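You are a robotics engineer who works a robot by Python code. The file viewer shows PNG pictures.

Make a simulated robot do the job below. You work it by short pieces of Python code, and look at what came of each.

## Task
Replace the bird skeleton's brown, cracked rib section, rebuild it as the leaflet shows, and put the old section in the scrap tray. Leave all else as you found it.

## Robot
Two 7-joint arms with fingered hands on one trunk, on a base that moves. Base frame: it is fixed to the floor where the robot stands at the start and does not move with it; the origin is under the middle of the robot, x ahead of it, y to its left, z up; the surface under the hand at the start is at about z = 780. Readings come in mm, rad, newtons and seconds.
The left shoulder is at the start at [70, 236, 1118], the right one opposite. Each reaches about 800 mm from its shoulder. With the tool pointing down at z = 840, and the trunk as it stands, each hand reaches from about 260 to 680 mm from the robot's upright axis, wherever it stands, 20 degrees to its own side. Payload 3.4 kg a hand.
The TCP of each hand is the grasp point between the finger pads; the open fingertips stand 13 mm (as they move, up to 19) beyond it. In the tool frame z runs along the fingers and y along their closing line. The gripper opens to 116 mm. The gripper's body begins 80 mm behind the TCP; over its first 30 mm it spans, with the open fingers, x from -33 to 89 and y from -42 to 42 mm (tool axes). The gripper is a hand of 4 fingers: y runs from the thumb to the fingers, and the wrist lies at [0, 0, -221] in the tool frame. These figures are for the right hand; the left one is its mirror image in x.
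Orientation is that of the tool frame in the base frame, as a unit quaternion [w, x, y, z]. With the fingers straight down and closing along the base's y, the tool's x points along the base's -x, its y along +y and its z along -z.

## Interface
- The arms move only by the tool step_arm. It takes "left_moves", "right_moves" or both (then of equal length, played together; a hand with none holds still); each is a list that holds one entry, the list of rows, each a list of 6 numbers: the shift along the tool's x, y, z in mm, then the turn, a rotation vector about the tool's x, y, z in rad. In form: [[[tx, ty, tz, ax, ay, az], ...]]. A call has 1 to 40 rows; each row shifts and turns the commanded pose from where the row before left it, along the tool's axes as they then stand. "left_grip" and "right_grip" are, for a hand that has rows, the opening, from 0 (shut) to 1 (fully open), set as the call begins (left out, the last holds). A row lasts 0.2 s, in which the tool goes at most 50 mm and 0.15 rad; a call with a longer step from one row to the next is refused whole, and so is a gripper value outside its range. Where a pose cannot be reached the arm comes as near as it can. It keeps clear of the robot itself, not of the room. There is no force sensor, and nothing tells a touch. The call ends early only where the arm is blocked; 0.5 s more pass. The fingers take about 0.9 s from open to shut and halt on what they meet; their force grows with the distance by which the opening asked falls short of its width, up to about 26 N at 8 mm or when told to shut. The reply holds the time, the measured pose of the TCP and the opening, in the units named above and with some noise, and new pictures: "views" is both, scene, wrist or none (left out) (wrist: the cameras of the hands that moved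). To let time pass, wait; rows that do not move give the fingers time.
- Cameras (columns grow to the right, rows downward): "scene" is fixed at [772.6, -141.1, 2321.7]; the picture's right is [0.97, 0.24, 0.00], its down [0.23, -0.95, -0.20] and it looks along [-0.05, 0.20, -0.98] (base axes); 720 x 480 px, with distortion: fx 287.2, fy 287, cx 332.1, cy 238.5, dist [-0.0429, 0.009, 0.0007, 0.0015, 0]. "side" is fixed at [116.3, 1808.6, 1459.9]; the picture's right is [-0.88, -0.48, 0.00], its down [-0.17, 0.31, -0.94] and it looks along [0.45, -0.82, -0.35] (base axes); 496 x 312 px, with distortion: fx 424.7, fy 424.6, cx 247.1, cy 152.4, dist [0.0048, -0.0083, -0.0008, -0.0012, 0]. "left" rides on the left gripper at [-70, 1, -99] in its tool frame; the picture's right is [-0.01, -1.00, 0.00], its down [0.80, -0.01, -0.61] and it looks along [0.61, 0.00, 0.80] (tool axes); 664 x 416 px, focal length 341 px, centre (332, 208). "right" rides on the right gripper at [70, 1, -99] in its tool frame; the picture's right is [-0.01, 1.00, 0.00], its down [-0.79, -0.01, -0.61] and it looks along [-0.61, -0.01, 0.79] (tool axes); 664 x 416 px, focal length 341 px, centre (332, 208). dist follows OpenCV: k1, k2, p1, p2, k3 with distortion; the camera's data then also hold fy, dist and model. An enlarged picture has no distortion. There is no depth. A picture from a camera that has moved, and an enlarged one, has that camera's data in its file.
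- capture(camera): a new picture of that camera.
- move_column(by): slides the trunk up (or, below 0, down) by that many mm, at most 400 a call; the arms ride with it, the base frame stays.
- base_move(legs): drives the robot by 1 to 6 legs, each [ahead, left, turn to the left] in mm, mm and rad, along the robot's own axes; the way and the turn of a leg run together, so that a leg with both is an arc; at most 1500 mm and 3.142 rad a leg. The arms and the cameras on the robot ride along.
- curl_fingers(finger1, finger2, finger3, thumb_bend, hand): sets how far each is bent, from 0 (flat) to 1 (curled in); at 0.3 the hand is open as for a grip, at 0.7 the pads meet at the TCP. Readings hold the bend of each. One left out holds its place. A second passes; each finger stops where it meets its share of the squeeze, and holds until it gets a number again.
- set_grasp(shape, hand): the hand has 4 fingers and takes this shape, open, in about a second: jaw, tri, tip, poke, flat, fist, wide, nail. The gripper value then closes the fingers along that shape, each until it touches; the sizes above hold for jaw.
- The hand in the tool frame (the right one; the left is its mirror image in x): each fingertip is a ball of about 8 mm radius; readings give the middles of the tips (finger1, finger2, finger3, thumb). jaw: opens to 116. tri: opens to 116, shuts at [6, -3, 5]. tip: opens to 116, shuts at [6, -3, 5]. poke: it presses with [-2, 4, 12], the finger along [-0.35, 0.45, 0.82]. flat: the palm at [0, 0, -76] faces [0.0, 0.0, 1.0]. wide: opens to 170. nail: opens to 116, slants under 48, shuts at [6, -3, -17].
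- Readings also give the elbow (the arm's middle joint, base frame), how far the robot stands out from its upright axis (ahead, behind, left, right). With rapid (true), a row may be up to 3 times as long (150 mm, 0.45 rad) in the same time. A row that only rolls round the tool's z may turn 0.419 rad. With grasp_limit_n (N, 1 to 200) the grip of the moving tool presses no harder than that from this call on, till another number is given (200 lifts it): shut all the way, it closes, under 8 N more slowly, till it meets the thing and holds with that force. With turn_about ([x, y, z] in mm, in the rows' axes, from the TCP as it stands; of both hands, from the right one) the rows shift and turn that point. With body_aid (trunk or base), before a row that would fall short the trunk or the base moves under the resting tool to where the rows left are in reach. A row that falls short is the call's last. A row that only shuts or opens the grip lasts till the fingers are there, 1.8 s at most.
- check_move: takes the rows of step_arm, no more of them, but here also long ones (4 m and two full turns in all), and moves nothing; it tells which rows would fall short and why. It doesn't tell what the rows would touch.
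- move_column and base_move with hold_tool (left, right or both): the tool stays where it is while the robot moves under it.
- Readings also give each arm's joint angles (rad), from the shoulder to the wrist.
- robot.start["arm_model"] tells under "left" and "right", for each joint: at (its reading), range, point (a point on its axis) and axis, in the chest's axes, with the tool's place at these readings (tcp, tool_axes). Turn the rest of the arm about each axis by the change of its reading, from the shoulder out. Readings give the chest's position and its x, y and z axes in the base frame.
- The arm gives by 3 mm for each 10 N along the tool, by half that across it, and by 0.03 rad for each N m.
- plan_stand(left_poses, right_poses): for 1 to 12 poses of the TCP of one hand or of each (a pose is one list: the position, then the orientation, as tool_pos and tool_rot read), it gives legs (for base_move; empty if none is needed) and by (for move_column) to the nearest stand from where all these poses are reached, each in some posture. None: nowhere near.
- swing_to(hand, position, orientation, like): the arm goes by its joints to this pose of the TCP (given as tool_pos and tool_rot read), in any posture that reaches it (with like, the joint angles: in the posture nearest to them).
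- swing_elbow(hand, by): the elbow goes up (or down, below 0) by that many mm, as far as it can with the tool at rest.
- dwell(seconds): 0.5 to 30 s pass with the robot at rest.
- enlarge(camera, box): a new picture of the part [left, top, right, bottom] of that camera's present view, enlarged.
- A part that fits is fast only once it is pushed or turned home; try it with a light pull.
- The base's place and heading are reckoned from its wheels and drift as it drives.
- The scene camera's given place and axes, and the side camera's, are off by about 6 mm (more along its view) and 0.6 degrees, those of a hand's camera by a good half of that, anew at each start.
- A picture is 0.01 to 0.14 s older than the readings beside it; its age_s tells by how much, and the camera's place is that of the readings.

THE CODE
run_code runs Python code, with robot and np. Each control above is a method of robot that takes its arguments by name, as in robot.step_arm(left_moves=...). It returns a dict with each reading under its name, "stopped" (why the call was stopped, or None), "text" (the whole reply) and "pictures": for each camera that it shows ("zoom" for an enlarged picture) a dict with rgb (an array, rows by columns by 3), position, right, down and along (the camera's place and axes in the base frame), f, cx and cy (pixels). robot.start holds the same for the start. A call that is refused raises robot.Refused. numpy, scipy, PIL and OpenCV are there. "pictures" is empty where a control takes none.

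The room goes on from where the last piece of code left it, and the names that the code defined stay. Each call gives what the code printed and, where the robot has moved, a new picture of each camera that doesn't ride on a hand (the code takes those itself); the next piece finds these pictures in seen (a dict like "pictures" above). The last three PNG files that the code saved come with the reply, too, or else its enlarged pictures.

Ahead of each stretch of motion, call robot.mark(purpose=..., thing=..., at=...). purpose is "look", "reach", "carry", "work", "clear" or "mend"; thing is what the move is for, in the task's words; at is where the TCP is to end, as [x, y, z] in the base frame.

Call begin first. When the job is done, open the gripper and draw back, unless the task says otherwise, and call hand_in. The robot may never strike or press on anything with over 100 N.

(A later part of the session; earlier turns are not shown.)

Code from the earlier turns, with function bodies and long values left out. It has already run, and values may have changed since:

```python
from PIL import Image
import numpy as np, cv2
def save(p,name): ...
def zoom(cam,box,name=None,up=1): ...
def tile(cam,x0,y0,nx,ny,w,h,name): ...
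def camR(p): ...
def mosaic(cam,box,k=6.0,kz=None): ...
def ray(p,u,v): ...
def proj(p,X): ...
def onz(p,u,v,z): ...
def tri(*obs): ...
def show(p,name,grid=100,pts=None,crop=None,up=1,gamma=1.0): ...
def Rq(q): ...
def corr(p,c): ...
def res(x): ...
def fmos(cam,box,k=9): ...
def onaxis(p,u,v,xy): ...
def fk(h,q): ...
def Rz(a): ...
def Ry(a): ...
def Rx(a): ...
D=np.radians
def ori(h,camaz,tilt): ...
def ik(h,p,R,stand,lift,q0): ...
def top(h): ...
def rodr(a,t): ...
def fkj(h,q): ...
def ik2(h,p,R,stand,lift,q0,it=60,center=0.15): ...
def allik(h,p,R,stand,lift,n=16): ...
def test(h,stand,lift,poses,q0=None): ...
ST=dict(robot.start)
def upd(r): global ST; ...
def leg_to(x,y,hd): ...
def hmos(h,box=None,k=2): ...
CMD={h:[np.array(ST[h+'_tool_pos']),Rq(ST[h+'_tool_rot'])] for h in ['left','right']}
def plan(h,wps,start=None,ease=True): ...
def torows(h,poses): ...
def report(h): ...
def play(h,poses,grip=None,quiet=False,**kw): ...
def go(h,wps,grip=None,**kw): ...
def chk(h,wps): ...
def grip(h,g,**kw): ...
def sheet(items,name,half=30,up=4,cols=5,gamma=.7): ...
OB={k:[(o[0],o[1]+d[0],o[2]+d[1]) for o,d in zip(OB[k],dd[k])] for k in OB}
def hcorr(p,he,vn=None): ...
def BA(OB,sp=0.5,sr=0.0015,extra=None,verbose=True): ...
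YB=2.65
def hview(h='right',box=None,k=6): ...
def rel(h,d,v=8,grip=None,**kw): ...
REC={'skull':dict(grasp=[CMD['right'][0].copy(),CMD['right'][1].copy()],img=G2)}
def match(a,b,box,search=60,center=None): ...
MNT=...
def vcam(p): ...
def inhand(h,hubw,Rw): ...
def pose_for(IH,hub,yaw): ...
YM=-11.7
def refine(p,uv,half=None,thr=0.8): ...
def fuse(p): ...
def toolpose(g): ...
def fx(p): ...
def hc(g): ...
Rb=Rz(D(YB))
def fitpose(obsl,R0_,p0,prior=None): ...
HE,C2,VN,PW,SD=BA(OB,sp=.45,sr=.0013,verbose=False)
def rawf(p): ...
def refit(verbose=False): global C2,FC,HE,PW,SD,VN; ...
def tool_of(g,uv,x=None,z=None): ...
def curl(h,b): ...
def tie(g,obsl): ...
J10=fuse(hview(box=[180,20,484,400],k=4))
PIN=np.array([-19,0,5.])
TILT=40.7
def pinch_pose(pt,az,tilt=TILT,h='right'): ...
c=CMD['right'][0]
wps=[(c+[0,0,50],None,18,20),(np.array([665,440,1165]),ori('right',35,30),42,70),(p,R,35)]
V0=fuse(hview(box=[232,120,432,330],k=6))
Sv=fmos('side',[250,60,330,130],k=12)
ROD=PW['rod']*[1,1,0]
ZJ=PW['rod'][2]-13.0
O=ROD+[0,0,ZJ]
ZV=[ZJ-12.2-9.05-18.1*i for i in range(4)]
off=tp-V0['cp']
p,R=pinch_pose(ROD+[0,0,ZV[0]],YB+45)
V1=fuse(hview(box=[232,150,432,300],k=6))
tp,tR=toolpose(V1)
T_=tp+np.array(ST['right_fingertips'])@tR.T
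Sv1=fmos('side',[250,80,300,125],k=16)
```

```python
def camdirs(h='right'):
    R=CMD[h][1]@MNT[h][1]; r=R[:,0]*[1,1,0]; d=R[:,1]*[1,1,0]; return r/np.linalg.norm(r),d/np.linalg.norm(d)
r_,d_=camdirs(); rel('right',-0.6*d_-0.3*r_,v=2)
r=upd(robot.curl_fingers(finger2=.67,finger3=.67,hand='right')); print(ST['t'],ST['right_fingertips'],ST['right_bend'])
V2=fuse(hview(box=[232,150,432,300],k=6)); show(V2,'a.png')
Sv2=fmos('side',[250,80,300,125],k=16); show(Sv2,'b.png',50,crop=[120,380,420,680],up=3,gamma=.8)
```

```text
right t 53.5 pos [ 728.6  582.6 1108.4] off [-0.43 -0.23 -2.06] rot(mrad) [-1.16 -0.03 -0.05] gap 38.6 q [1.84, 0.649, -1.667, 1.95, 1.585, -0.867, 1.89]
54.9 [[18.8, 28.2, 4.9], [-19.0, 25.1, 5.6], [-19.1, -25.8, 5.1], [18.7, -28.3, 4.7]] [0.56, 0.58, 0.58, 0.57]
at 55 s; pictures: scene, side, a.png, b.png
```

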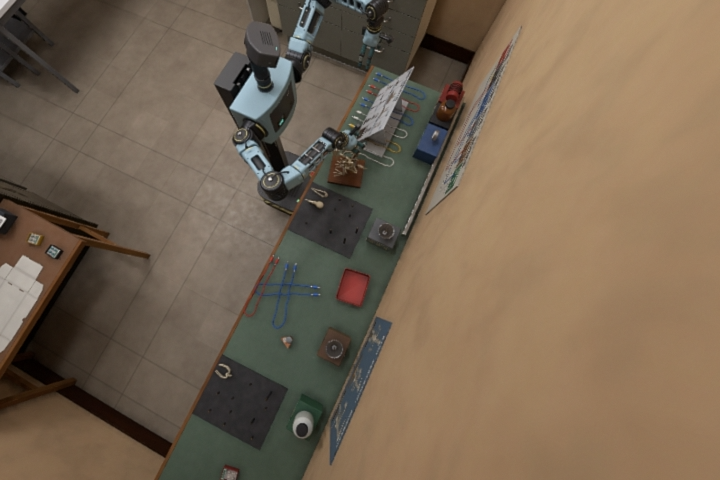

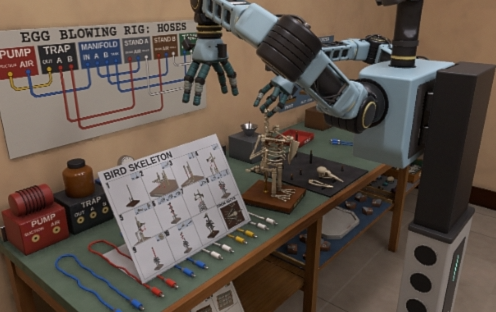

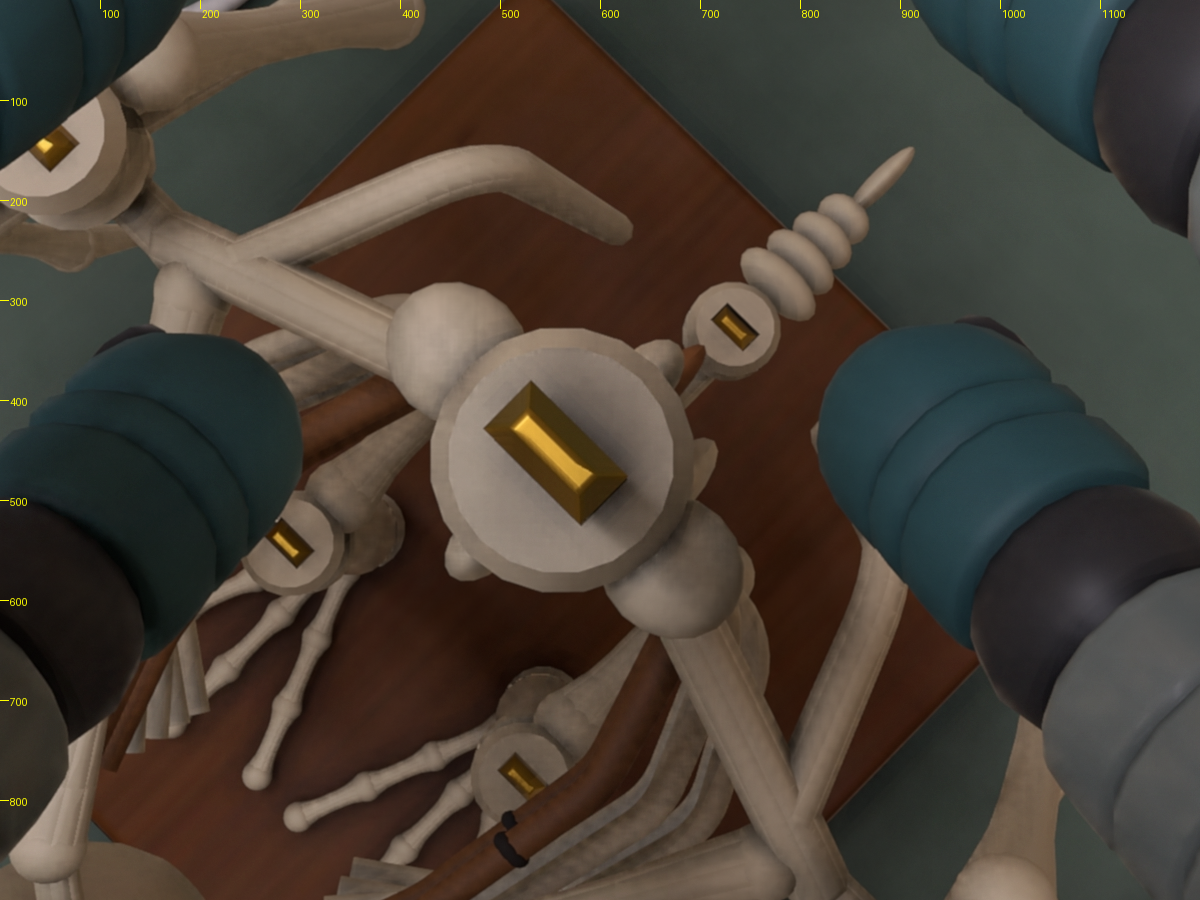

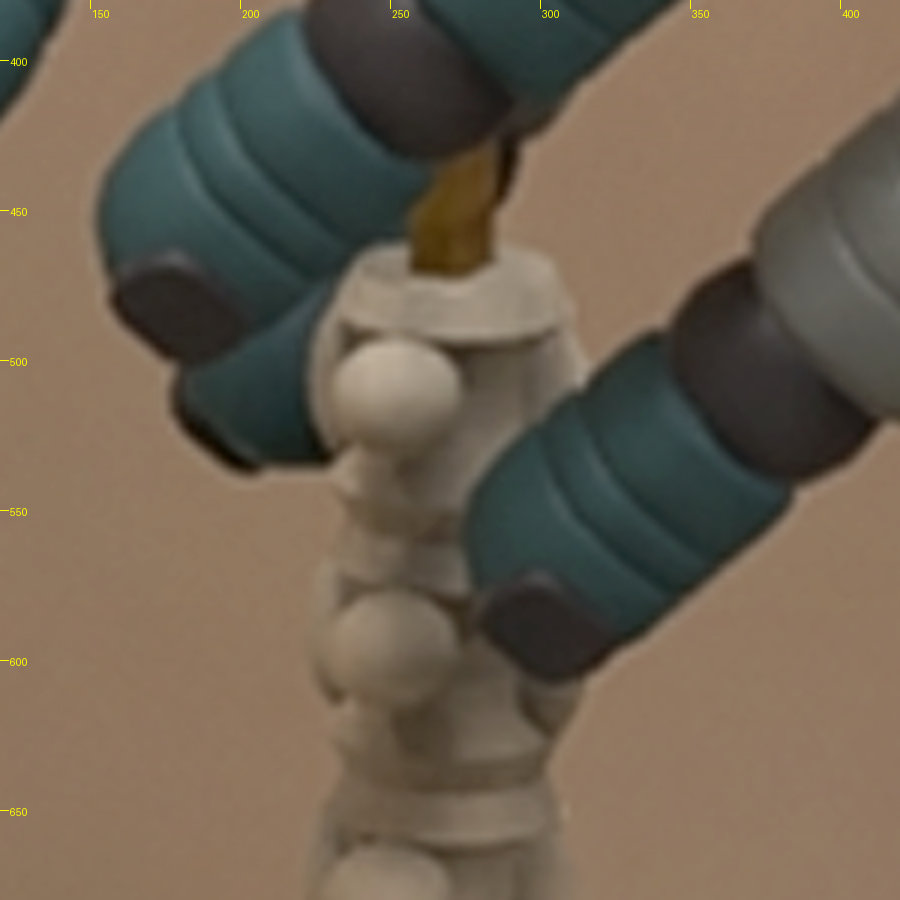

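```python
r_,d_=camdirs(); c=CMD['right'][0]+[0,0,1.3]+0.6*d_
play('right',[(c,CMD['right'][1])],grip=0,grasp_limit_n=2); print(ST['right_fingertips'],ST['right_bend'])
V3=fuse(hview(box=[232,150,432,300],k=6)); show(V3,'a.png')
Sv3=fmos('side',[250,80,300,125],k=16); show(Sv3,'b.png',50,crop=[120,380,420,680],up=3,gamma=.8)
```

```text
right t 55.8 pos [ 729.9  581.5 1110.4] off [ 1.28 -0.89 -1.36] rot(mrad) [-1.16 -0.03 -0.05] gap 14.9 q [1.84, 0.651, -1.665, 1.951, 1.588, -0.871, 1.888]
[[19.1, 16.4, 4.6], [-18.8, 15.8, 5.7], [-19.1, -14.8, 5.1], [19.0, -18.1, 5.3]] [0.63, 0.65, 0.65, 0.64]
at 56 s; pictures: scene, side, a.png, b.png
```

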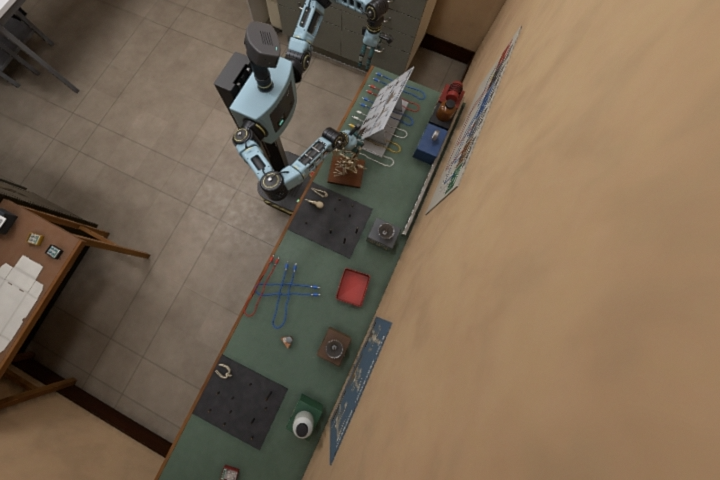

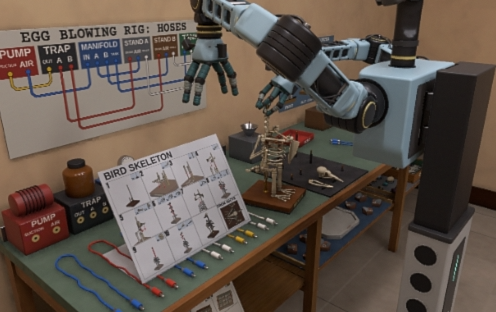

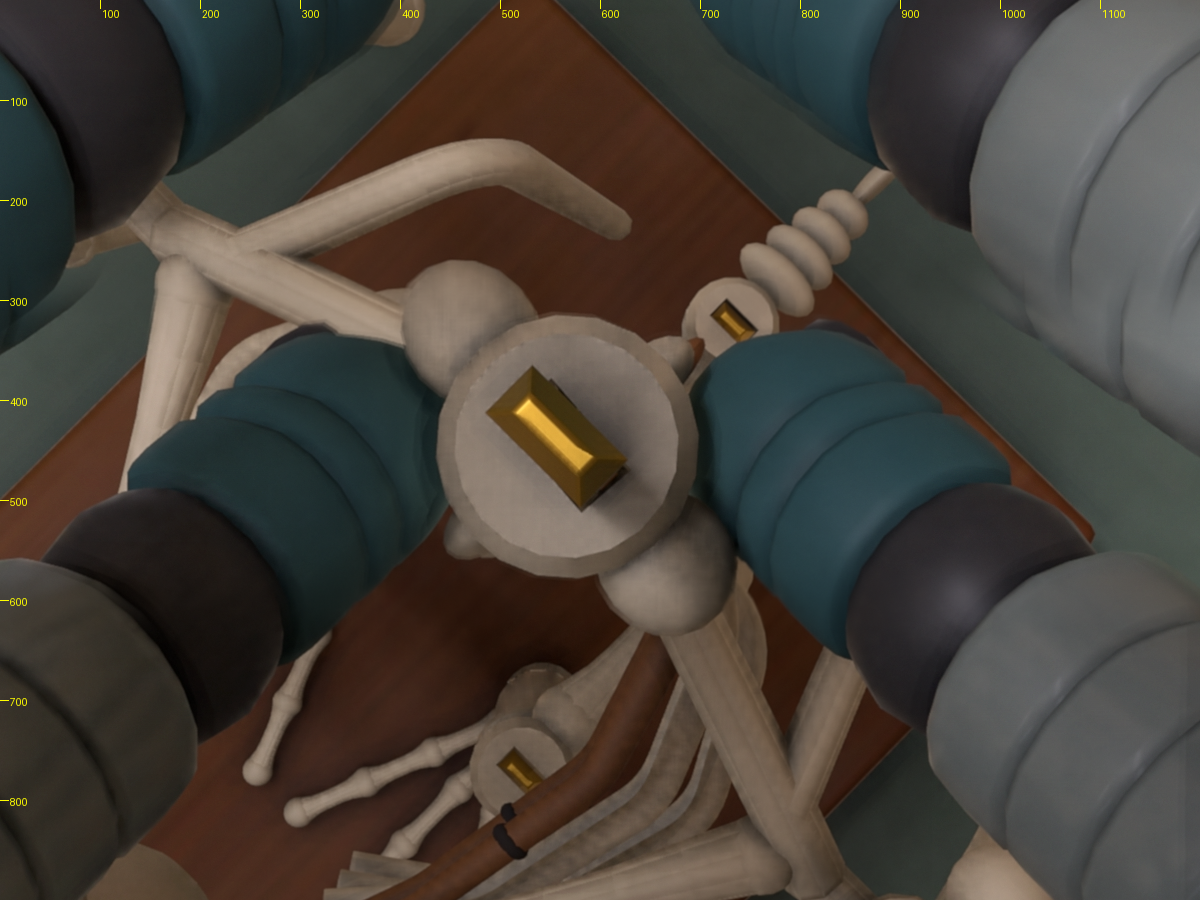

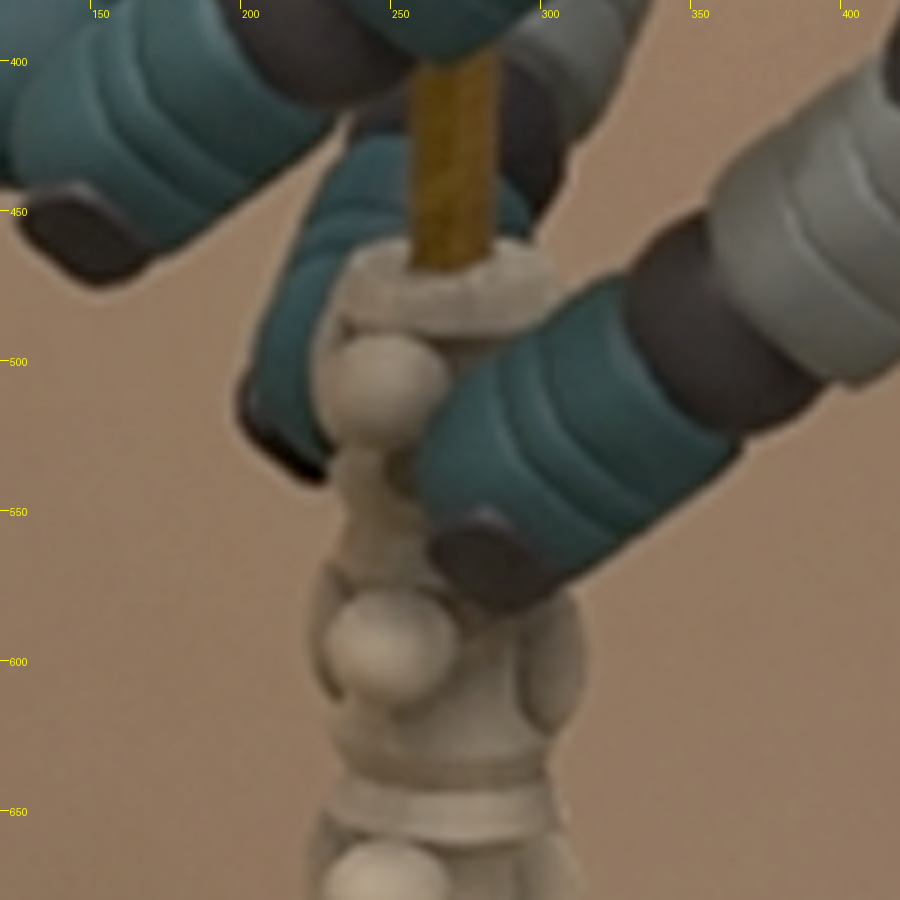

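```python
def about(h,pt,dyaw,d=(0,0,0),pose=None):
    p,R=pose or CMD[h]; Q=Rz(D(dyaw)); return pt+Q@(p-pt)+np.array(d,float),Q@R
pin=CMD['right'][0]+CMD['right'][1]@PIN
robot.mark(purpose='work',thing='top neck bone',at=list(CMD['right'][0]+[0,0,48]))
p1,R1_=about('right',pin,6.5,[0,0,5])
go('right',[(p1,R1_,2.5),(p1+[0,0,43],R1_,7)]); print(ST['right_fingertips'])
V4=fuse(hview(box=[232,150,432,300],k=6)); show(V4,'a.png')
Sv4=fmos('side',[250,70,300,115],k=16); show(Sv4,'b.png',50,crop=[120,300,420,680],up=2.5,gamma=.8)
```

```text
right t 58.5 pos [ 727.3  581.6 1159.5] off [-0.34 -1.59 -0.26] rot(mrad) [-1.74 -0.73 -3.15] gap 0.3 q [1.876, 0.641, -1.571, 1.861, 1.796, -0.967, 1.662]
[[18.6, 7.5, 5.2], [-18.9, 14.2, 6.1], [-18.9, -12.5, 5.1], [19.6, -6.2, 5.4]]
at 59 s; pictures: scene, side, a.png, b.png
```

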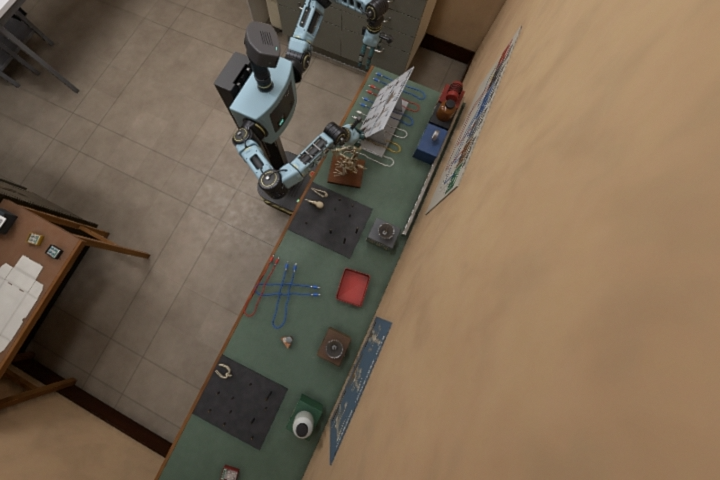

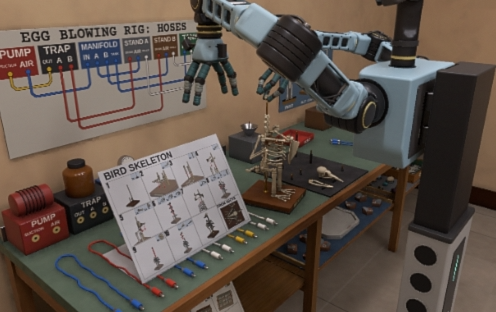

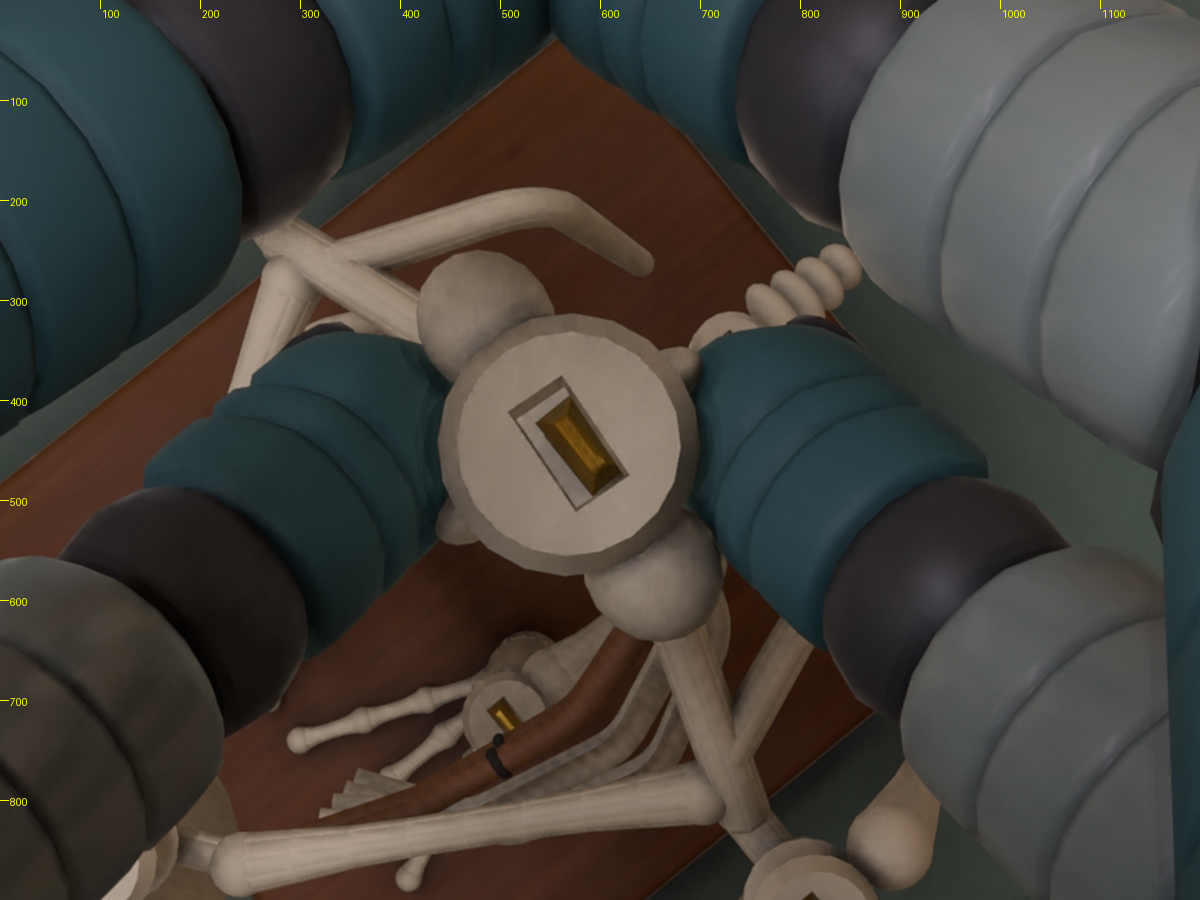

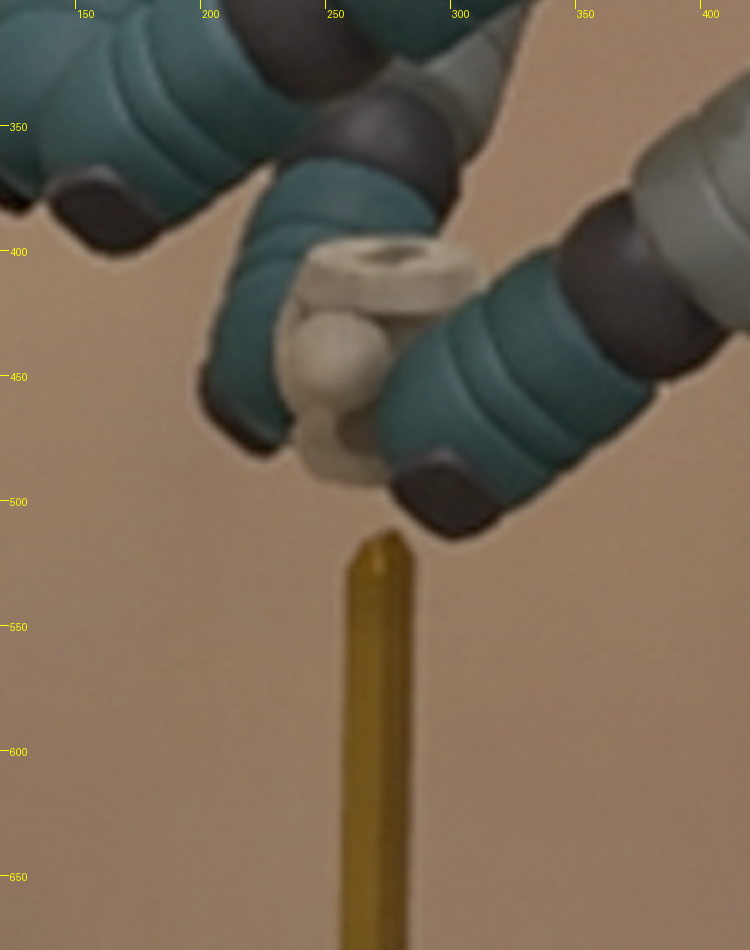

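```python
def vanish(g): c=hc(g); return proj(c,c['position']-[0,0,100])
print(vanish(V4),vanish(V3))
show(V4,'a.png',10,crop=[490,360,650,530],up=6,gamma=1.0,pts=vanish(V4))
```

```text
[607.46 474.83] [607.78 474.82]
at 59 s; pictures: a.png
```

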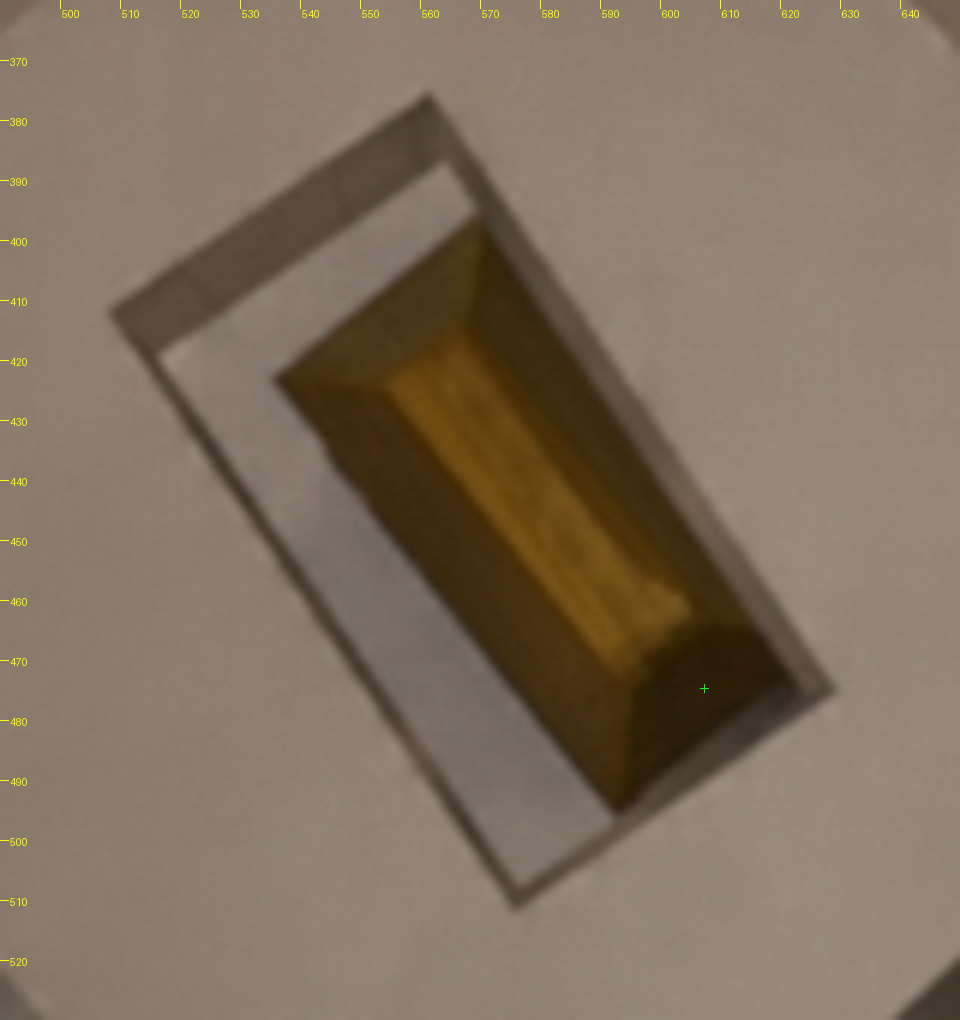

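```python
def at_z(g,uv,z): return onz(hc(g),*uv,z)
def yaw_of(g,a,b,z):
    """yaw of the part whose hole's long edge runs from a to b in the picture"""
    e=at_z(g,a,z)-at_z(g,b,z); y=np.degrees(np.arctan2(e[1],e[0]))-90; return (y+90)%180-90
ztop=onaxis(fx(Sv4),277,403,ROD[:2])[2]; print('top',ztop,'above tip',ztop-18.1-PW['rod'][2],'tip in side',onaxis(fx(Sv4),272.5,515,ROD[:2])[2]-PW['rod'][2])
tp,tR=toolpose(V4); hb=at_z(V4,(570,447),ztop-18.1); yv=yaw_of(V4,(534.7,393.7),(602.5,493.2),ztop)
print(yv,yaw_of(V4,(536,423),(593.5,496),1125),hb-at_z(V4,(579.5,443),PW['rod'][2]),at_z(V4,(579.5,443),PW['rod'][2])-PW['rod'],tp-V4['cp'])
IHV=[tR.T@(hb-tp),tR.T@Rz(D(yv))]; print(IHV[0])
def carry_to_peg(IH,peg,gap=5):
    p,R=pose_for(IH,PW[peg]+[0,0,gap],YM); c=CMD['right'][0]
    mid=np.array([p[0]*.7+c[0]*.3,p[1]+15,c[2]])
    return [(mid,None,38,90),(p+[0,0,50],R,40,40),(p,R,16)],p
wps,p=carry_to_peg(IHV,'P3')
robot.mark(purpose='carry',thing='top neck bone',at=list(p-[0,0,24]))
chk('right',wps)
# clearance of the fingertips and hand from the skeleton on the way
for q,Q in plan('right',wps): print(((q+Q@PIN)-O)@Rb,end=';')
```

```text
top 1152.4751895918316 above tip 5.570848871873068 tip in side 0.1836605929936468
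-2.167671424319323 1.8038649285112456 [-0.71  0.06  5.57] [0.38 0.31 0.  ] [-0.28 -1.03  0.11]
[-23.91   0.15  13.08]
15 rows
every row is in reach
right fingertips at the last pose, as now bent (base frame): [[719.0, 411.0, 851.0], [704.0, 386.0, 825.0], [685.0, 405.0, 826.0], [710.0, 421.0, 851.0]]
[ -3.37 -14.01  27.78];[ -7.91 -42.05  27.78];[-13.94 -79.22  27.78];[ -20.04 -116.07   22.56];[ -25.59 -146.85    1.63];[ -29.44 -163.43  -33.97];[ -31.32 -167.72  -73.49];[ -32.83 -169.71 -113.29];[ -34.33 -171.69 -153.09];[ -35.83 -173.67 -192.89];[ -36.98 -175.18 -226.71];[ -37.46 -175.76 -246.98];[ -37.6  -175.99 -262.93];[ -37.6  -175.99 -278.88];[ -37.6  -175.99 -289.92];
at 59 s; pictures: scene, side
```

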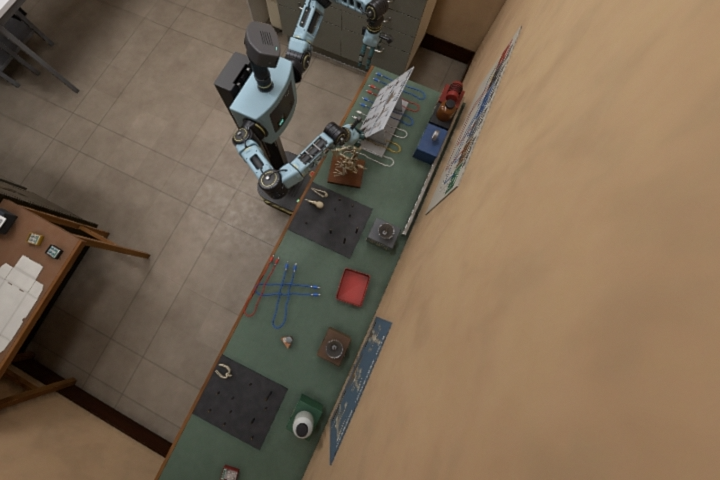

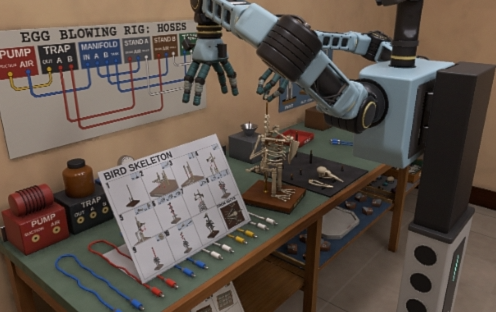

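```python
def carry_to_peg(IH,peg,gap=5):
    p,R=pose_for(IH,PW[peg]+[0,0,gap],YM); c=CMD['right'][0]
    return [(c+[0,-12,10],None,20,12),(np.array([p[0]*.7+c[0]*.3,p[1]+12,c[2]+5]),None,38,90),(p+[0,0,50],R,40,40),(p,R,16)],p
wps,p=carry_to_peg(IHV,'P3'); go('right',wps); print(ST['right_fingertips'])
V5=fuse(hview(box=[232,150,432,300],k=6))
Image.fromarray(np.hstack([np.array(show(V5,None,100,crop=[300,150,850,750],up=1.4,gamma=.7)),np.array(show(V5,None,10,crop=[490,360,650,528],up=5,gamma=.7,pts=vanish(V5)))])).save('a.png')
Sv5=fmos('side',[275,160,315,200],k=20); show(Sv5,'b.png',50,gamma=.7,pts=proj(Sv5,PW['P3']))
```

```text
right t 62.9 pos [701.9 404.  842.4] off [ 1.2  -0.2   0.35] rot(mrad) [-0.09  0.41  3.8 ] gap 0.3 q [1.288, 1.03, -1.878, 1.812, 1.468, -0.384, 1.299]
[[18.6, 7.5, 5.2], [-18.9, 14.2, 6.1], [-18.9, -12.5, 5.1], [19.6, -6.2, 5.4]]
at 63 s; pictures: scene, side, a.png, b.png
```

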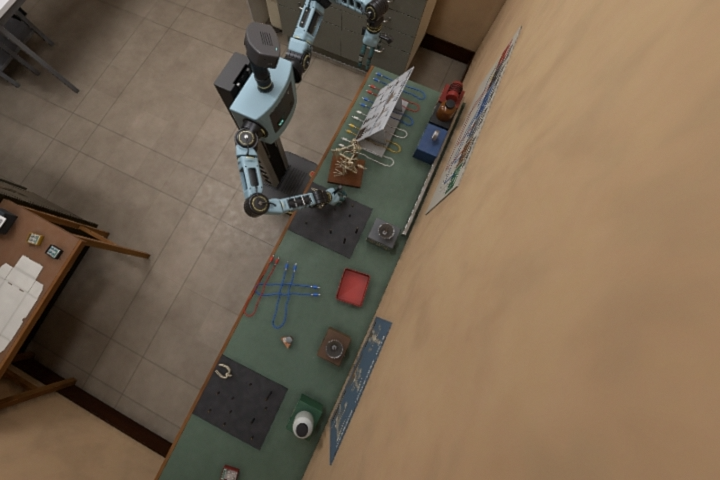

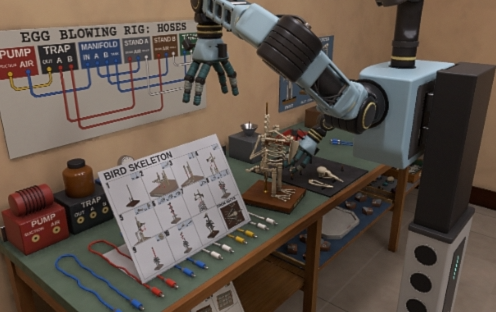

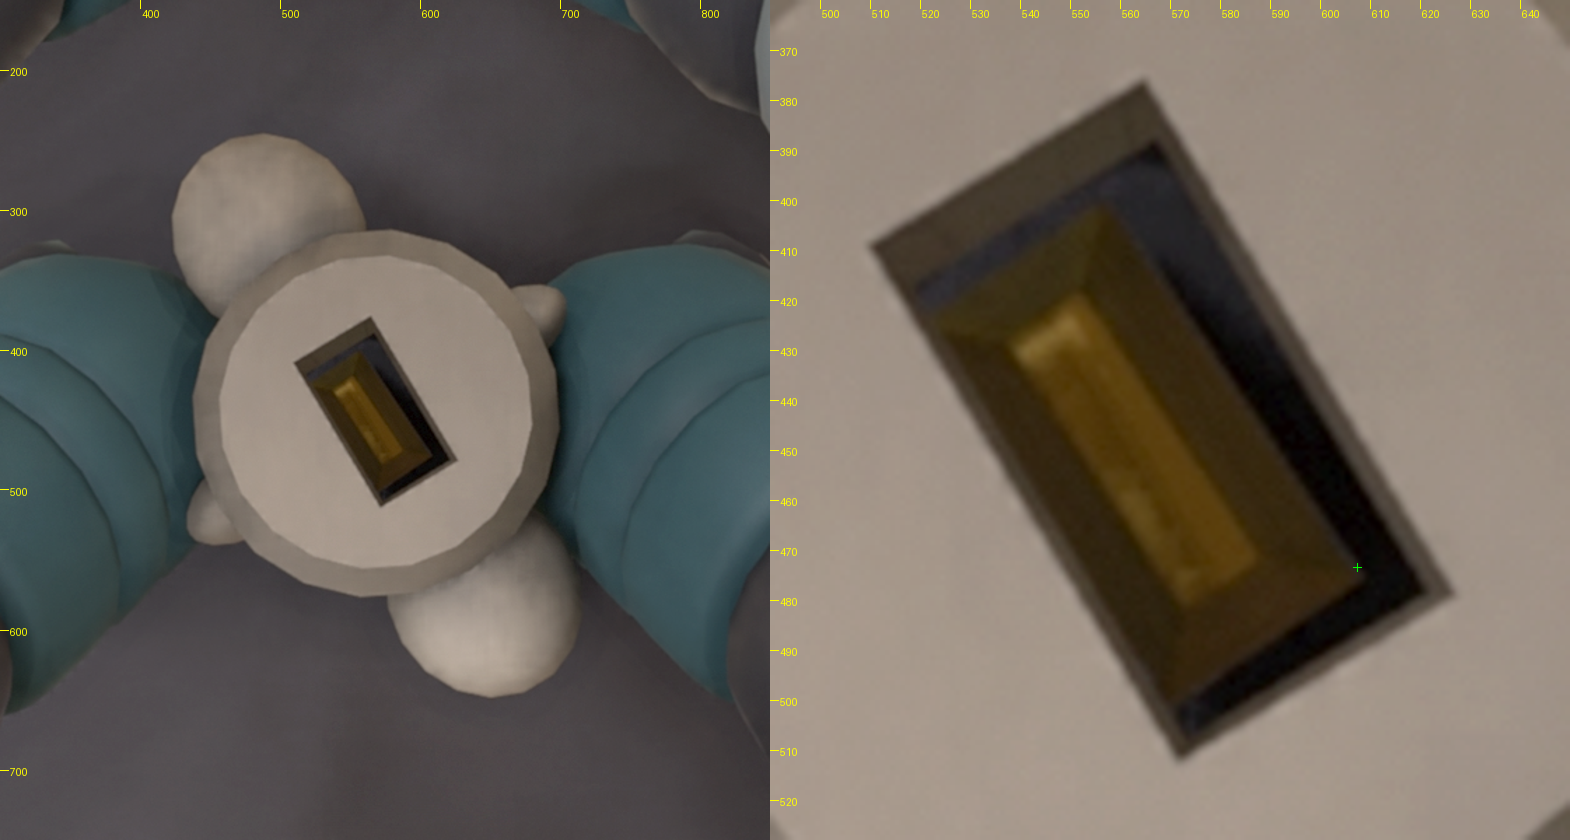

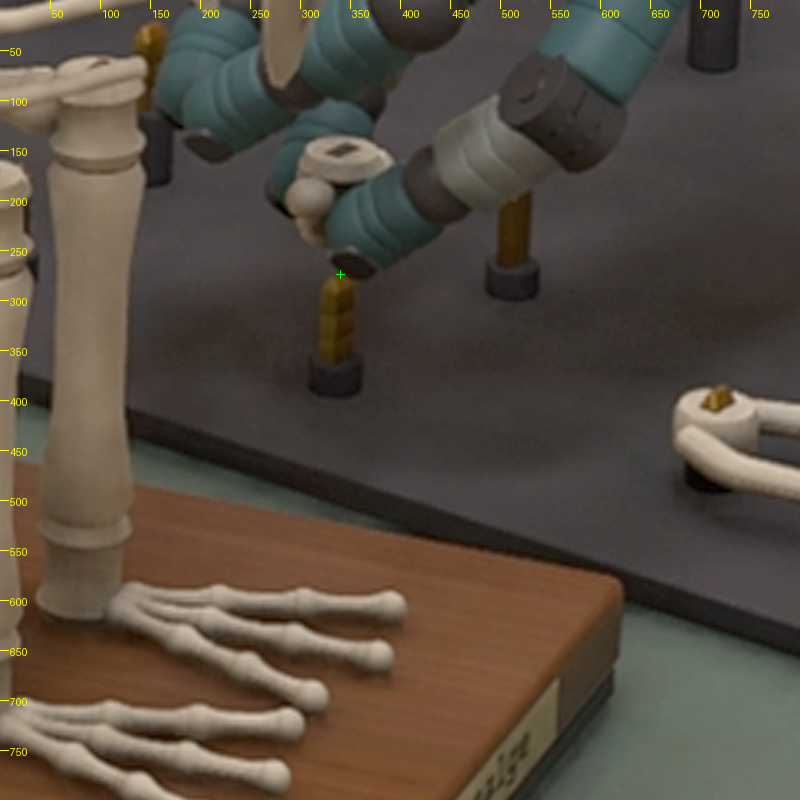

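```python
def insert(h,g,hole_uv,peg_uv,dang,gap,depth,v=4,dist=146.):
    """hole_uv: middle of the hole's lower opening, peg_uv: middle of the tip; dang: picture angle of hole minus peg"""
    r_,d_=camdirs(h); van=vanish(g); hole=np.array(hole_uv,float); aim=hole+(van-hole)*gap/(dist+gap)
    e=(np.array(peg_uv)-aim)*(dist+gap)/g['f']; dv=e[0]*r_+e[1]*d_; print('trim',e,dang)
    pin=CMD[h][0]+CMD[h][1]@(PIN*[1 if h=='right' else -1,1,1])
    p1,R1_=about(h,pin,dang,dv-[0,0,max(gap-2.5,0.5)])
    return [(p1,R1_,2),(p1-[0,0,gap+depth-max(gap-2.5,0.5)],R1_,v)]
go('right',insert('right',V5,(570,448),(562.7,449.8),3.1,5,18.8))
V6=fuse(hview(box=[232,150,432,300],k=6)); show(V6,'a.png',100,crop=[300,150,850,750],up=1.2,gamma=.7)
Sv6=fmos('side',[275,160,315,200],k=20); show(Sv6,'b.png',50,crop=[150,150,600,500],up=2,gamma=.7)
```

```text
trim [-0.63  0.07] 3.1
right t 64.7 pos [700.9 405.1 820.1] off [1.12 0.08 1.85] rot(mrad) [ 0.29 -2.9   2.39] gap 0.3 q [1.22, 0.99, -1.859, 1.728, 1.611, -0.358, 1.084]
at 65 s; pictures: scene, side, a.png, b.png
```

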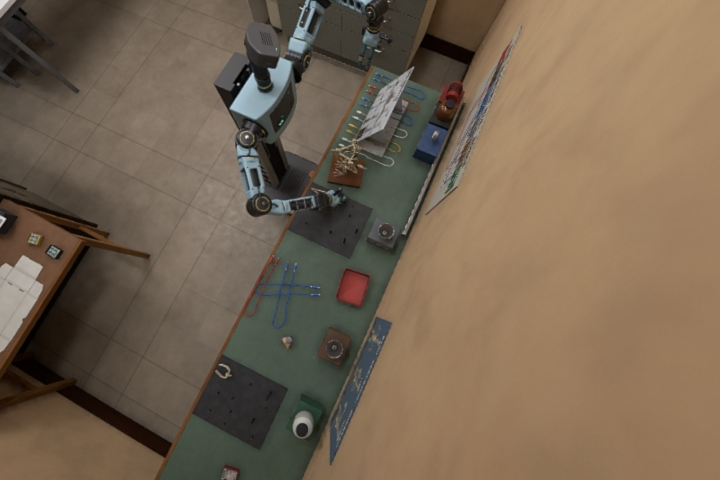

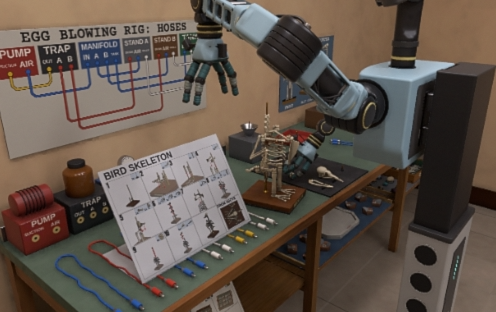

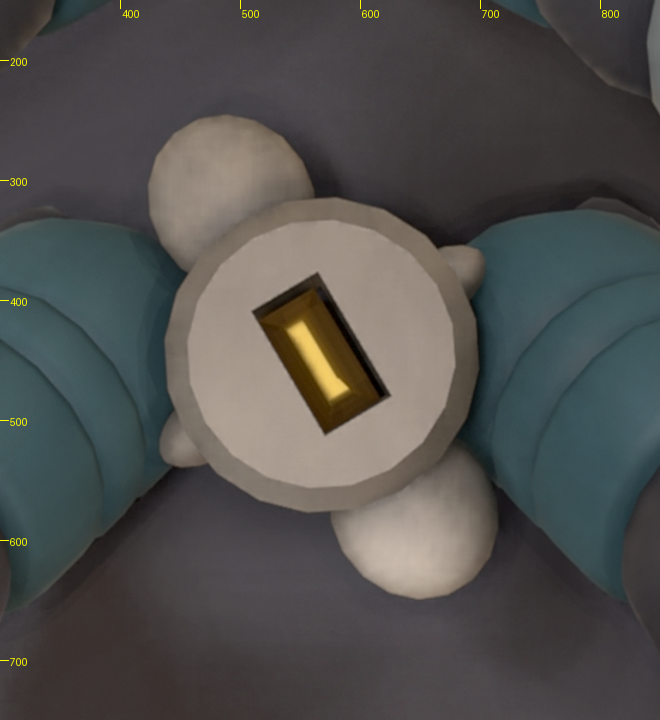

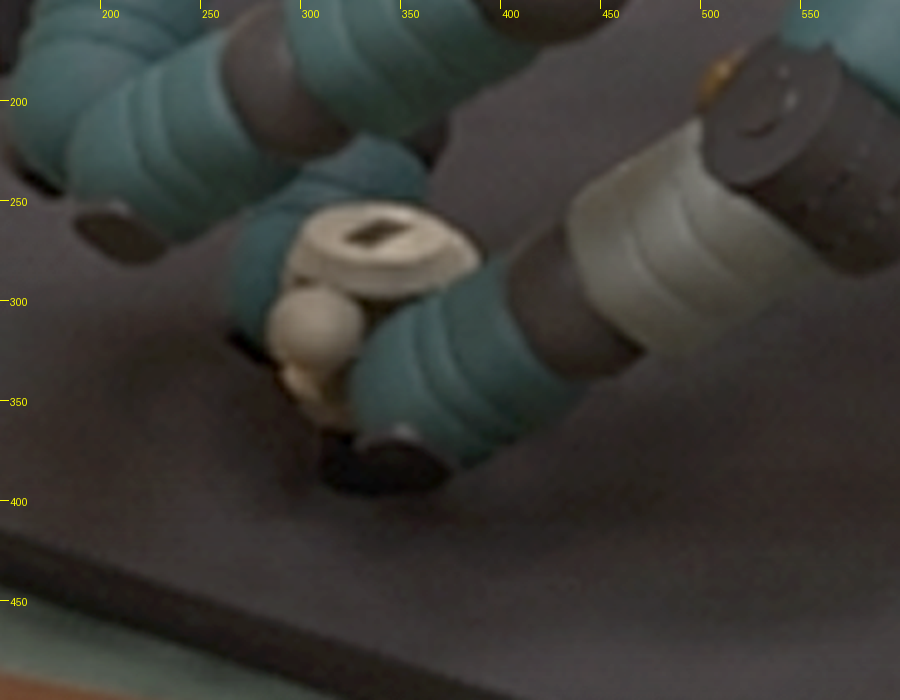

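```python
REC['V1']=dict(park=[CMD['right'][0].copy(),CMD['right'][1].copy()],peg='P3')
AZV=YB+57
def release_and_reach(i,thing_old,thing_new):
    robot.mark(purpose='clear',thing=thing_old,at=list(CMD['right'][0]+[0,0,40]))
    grip('right',0.32,quiet=True)
    p,R=pinch_pose(ROD+[0,0,ZV[i]],AZV); c=CMD['right'][0]; up=p.copy(); up[2]=PW['rod'][2]+32+(p[2]-ZV[i])
    robot.mark(purpose='reach',thing=thing_new,at=list(p))
    go('right',[(c+[0,0,40],None,20,20),(np.array([c[0]*.7+p[0]*.3,min(c[1]+12,420),up[2]+6]),R,42,90),(up+[0,0,4],R,36,22),(p,R,14)])
    g=fuse(hview(box=[232,150,432,300],k=6)); s=fmos('side',[250,85,300,130],k=16)
    tp,tR=toolpose(g); T_=tp+np.array(ST['right_fingertips'])@tR.T
    Image.fromarray(np.hstack([np.array(show(g,None,100,crop=[150,150,1000,750],pts=[(560,455)])),np.array(show(s,None,50,crop=[100,300,500,700],up=1.5,gamma=.8,pts=proj(s,np.vstack([T_[1:3],ROD+[0,0,ZV[i]]]))))])).save('a.png')
    print('pinch - bone',(T_[1]+T_[2])/2-ROD-[0,0,ZV[i]])
    return g
Vg=release_and_reach(1,'top neck bone','second neck bone')
show(fmos('side',[275,160,335,205],k=16),'b.png',gamma=.7)
```

```text
right t 71.0 pos [ 728.2  582.1 1093.2] off [ 0.4  -1.43  0.57] rot(mrad) [3.68 0.32 3.56] gap 37.2 q [1.772, 0.656, -1.665, 1.871, 1.777, -0.84, 1.501]
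pinch - bone [ 0.02 -0.89  0.86]
at 71 s; pictures: scene, side, a.png, b.png
```

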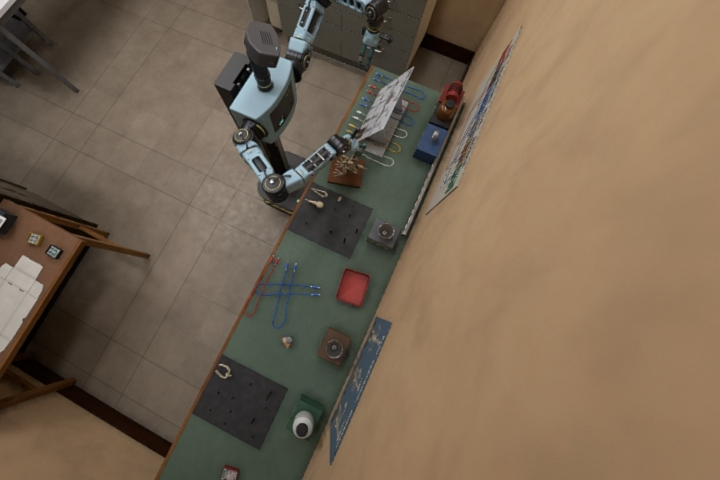

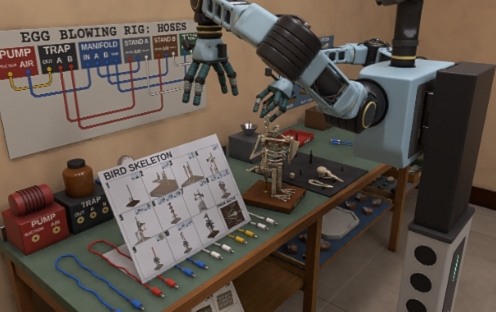

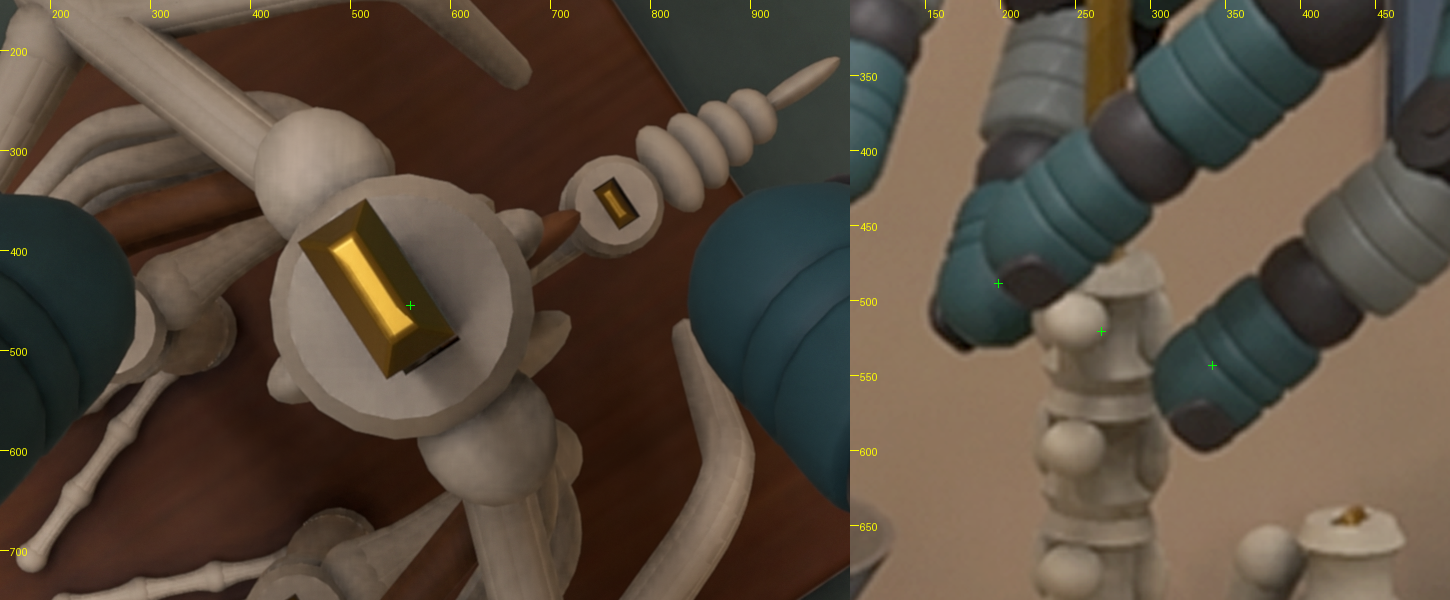

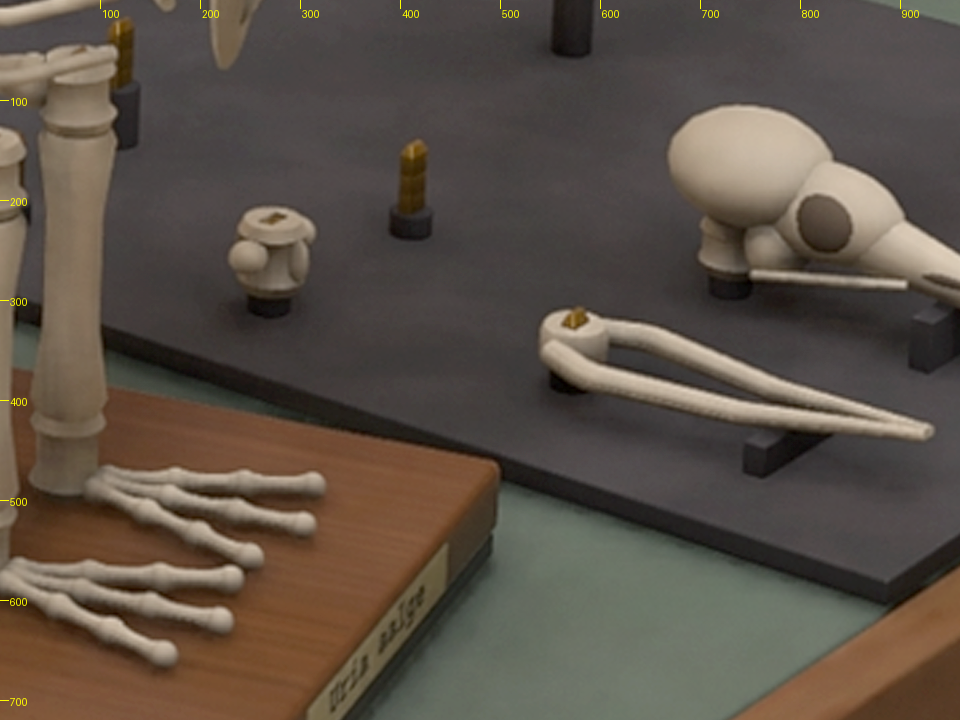

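```python
def close_on(center_uv,dz=0.,h='right',aim=(567,445),force=2):
    r_,d_=camdirs(h); e=(np.array(center_uv)-aim)/15.6
    play(h,[(CMD[h][0]+e[0]*r_+e[1]*d_+[0,0,dz],CMD[h][1])],grip=0,grasp_limit_n=force); print(ST[h+'_fingertips'])
    g=fuse(hview(h,box=[232,150,432,300],k=6)); return g
Vg=close_on((552,456),-0.3)
def look2(g,box,crop):
    s=fmos('side',box,k=16)
    a=np.array(show(g,None,100,crop=[250,150,900,750])); b=np.array(show(s,None,50,crop=crop,up=600/(crop[3]-crop[1]),gamma=.8))
    Image.fromarray(np.hstack([a,b[:600]])).save('a.png')
look2(Vg,[250,85,300,130],[150,350,450,650])
```

```text
right t 71.7 pos [ 726.1  583.  1093.1] off [-0.52 -0.41  0.77] rot(mrad) [3.68 0.32 3.56] gap 20.1 q [1.773, 0.66, -1.665, 1.878, 1.775, -0.84, 1.506]
[[19.4, 17.9, 4.9], [-19.0, 17.9, 5.4], [-19.3, -18.4, 3.4], [18.5, -17.3, 4.7]]
at 73 s; pictures: scene, side, a.png
```

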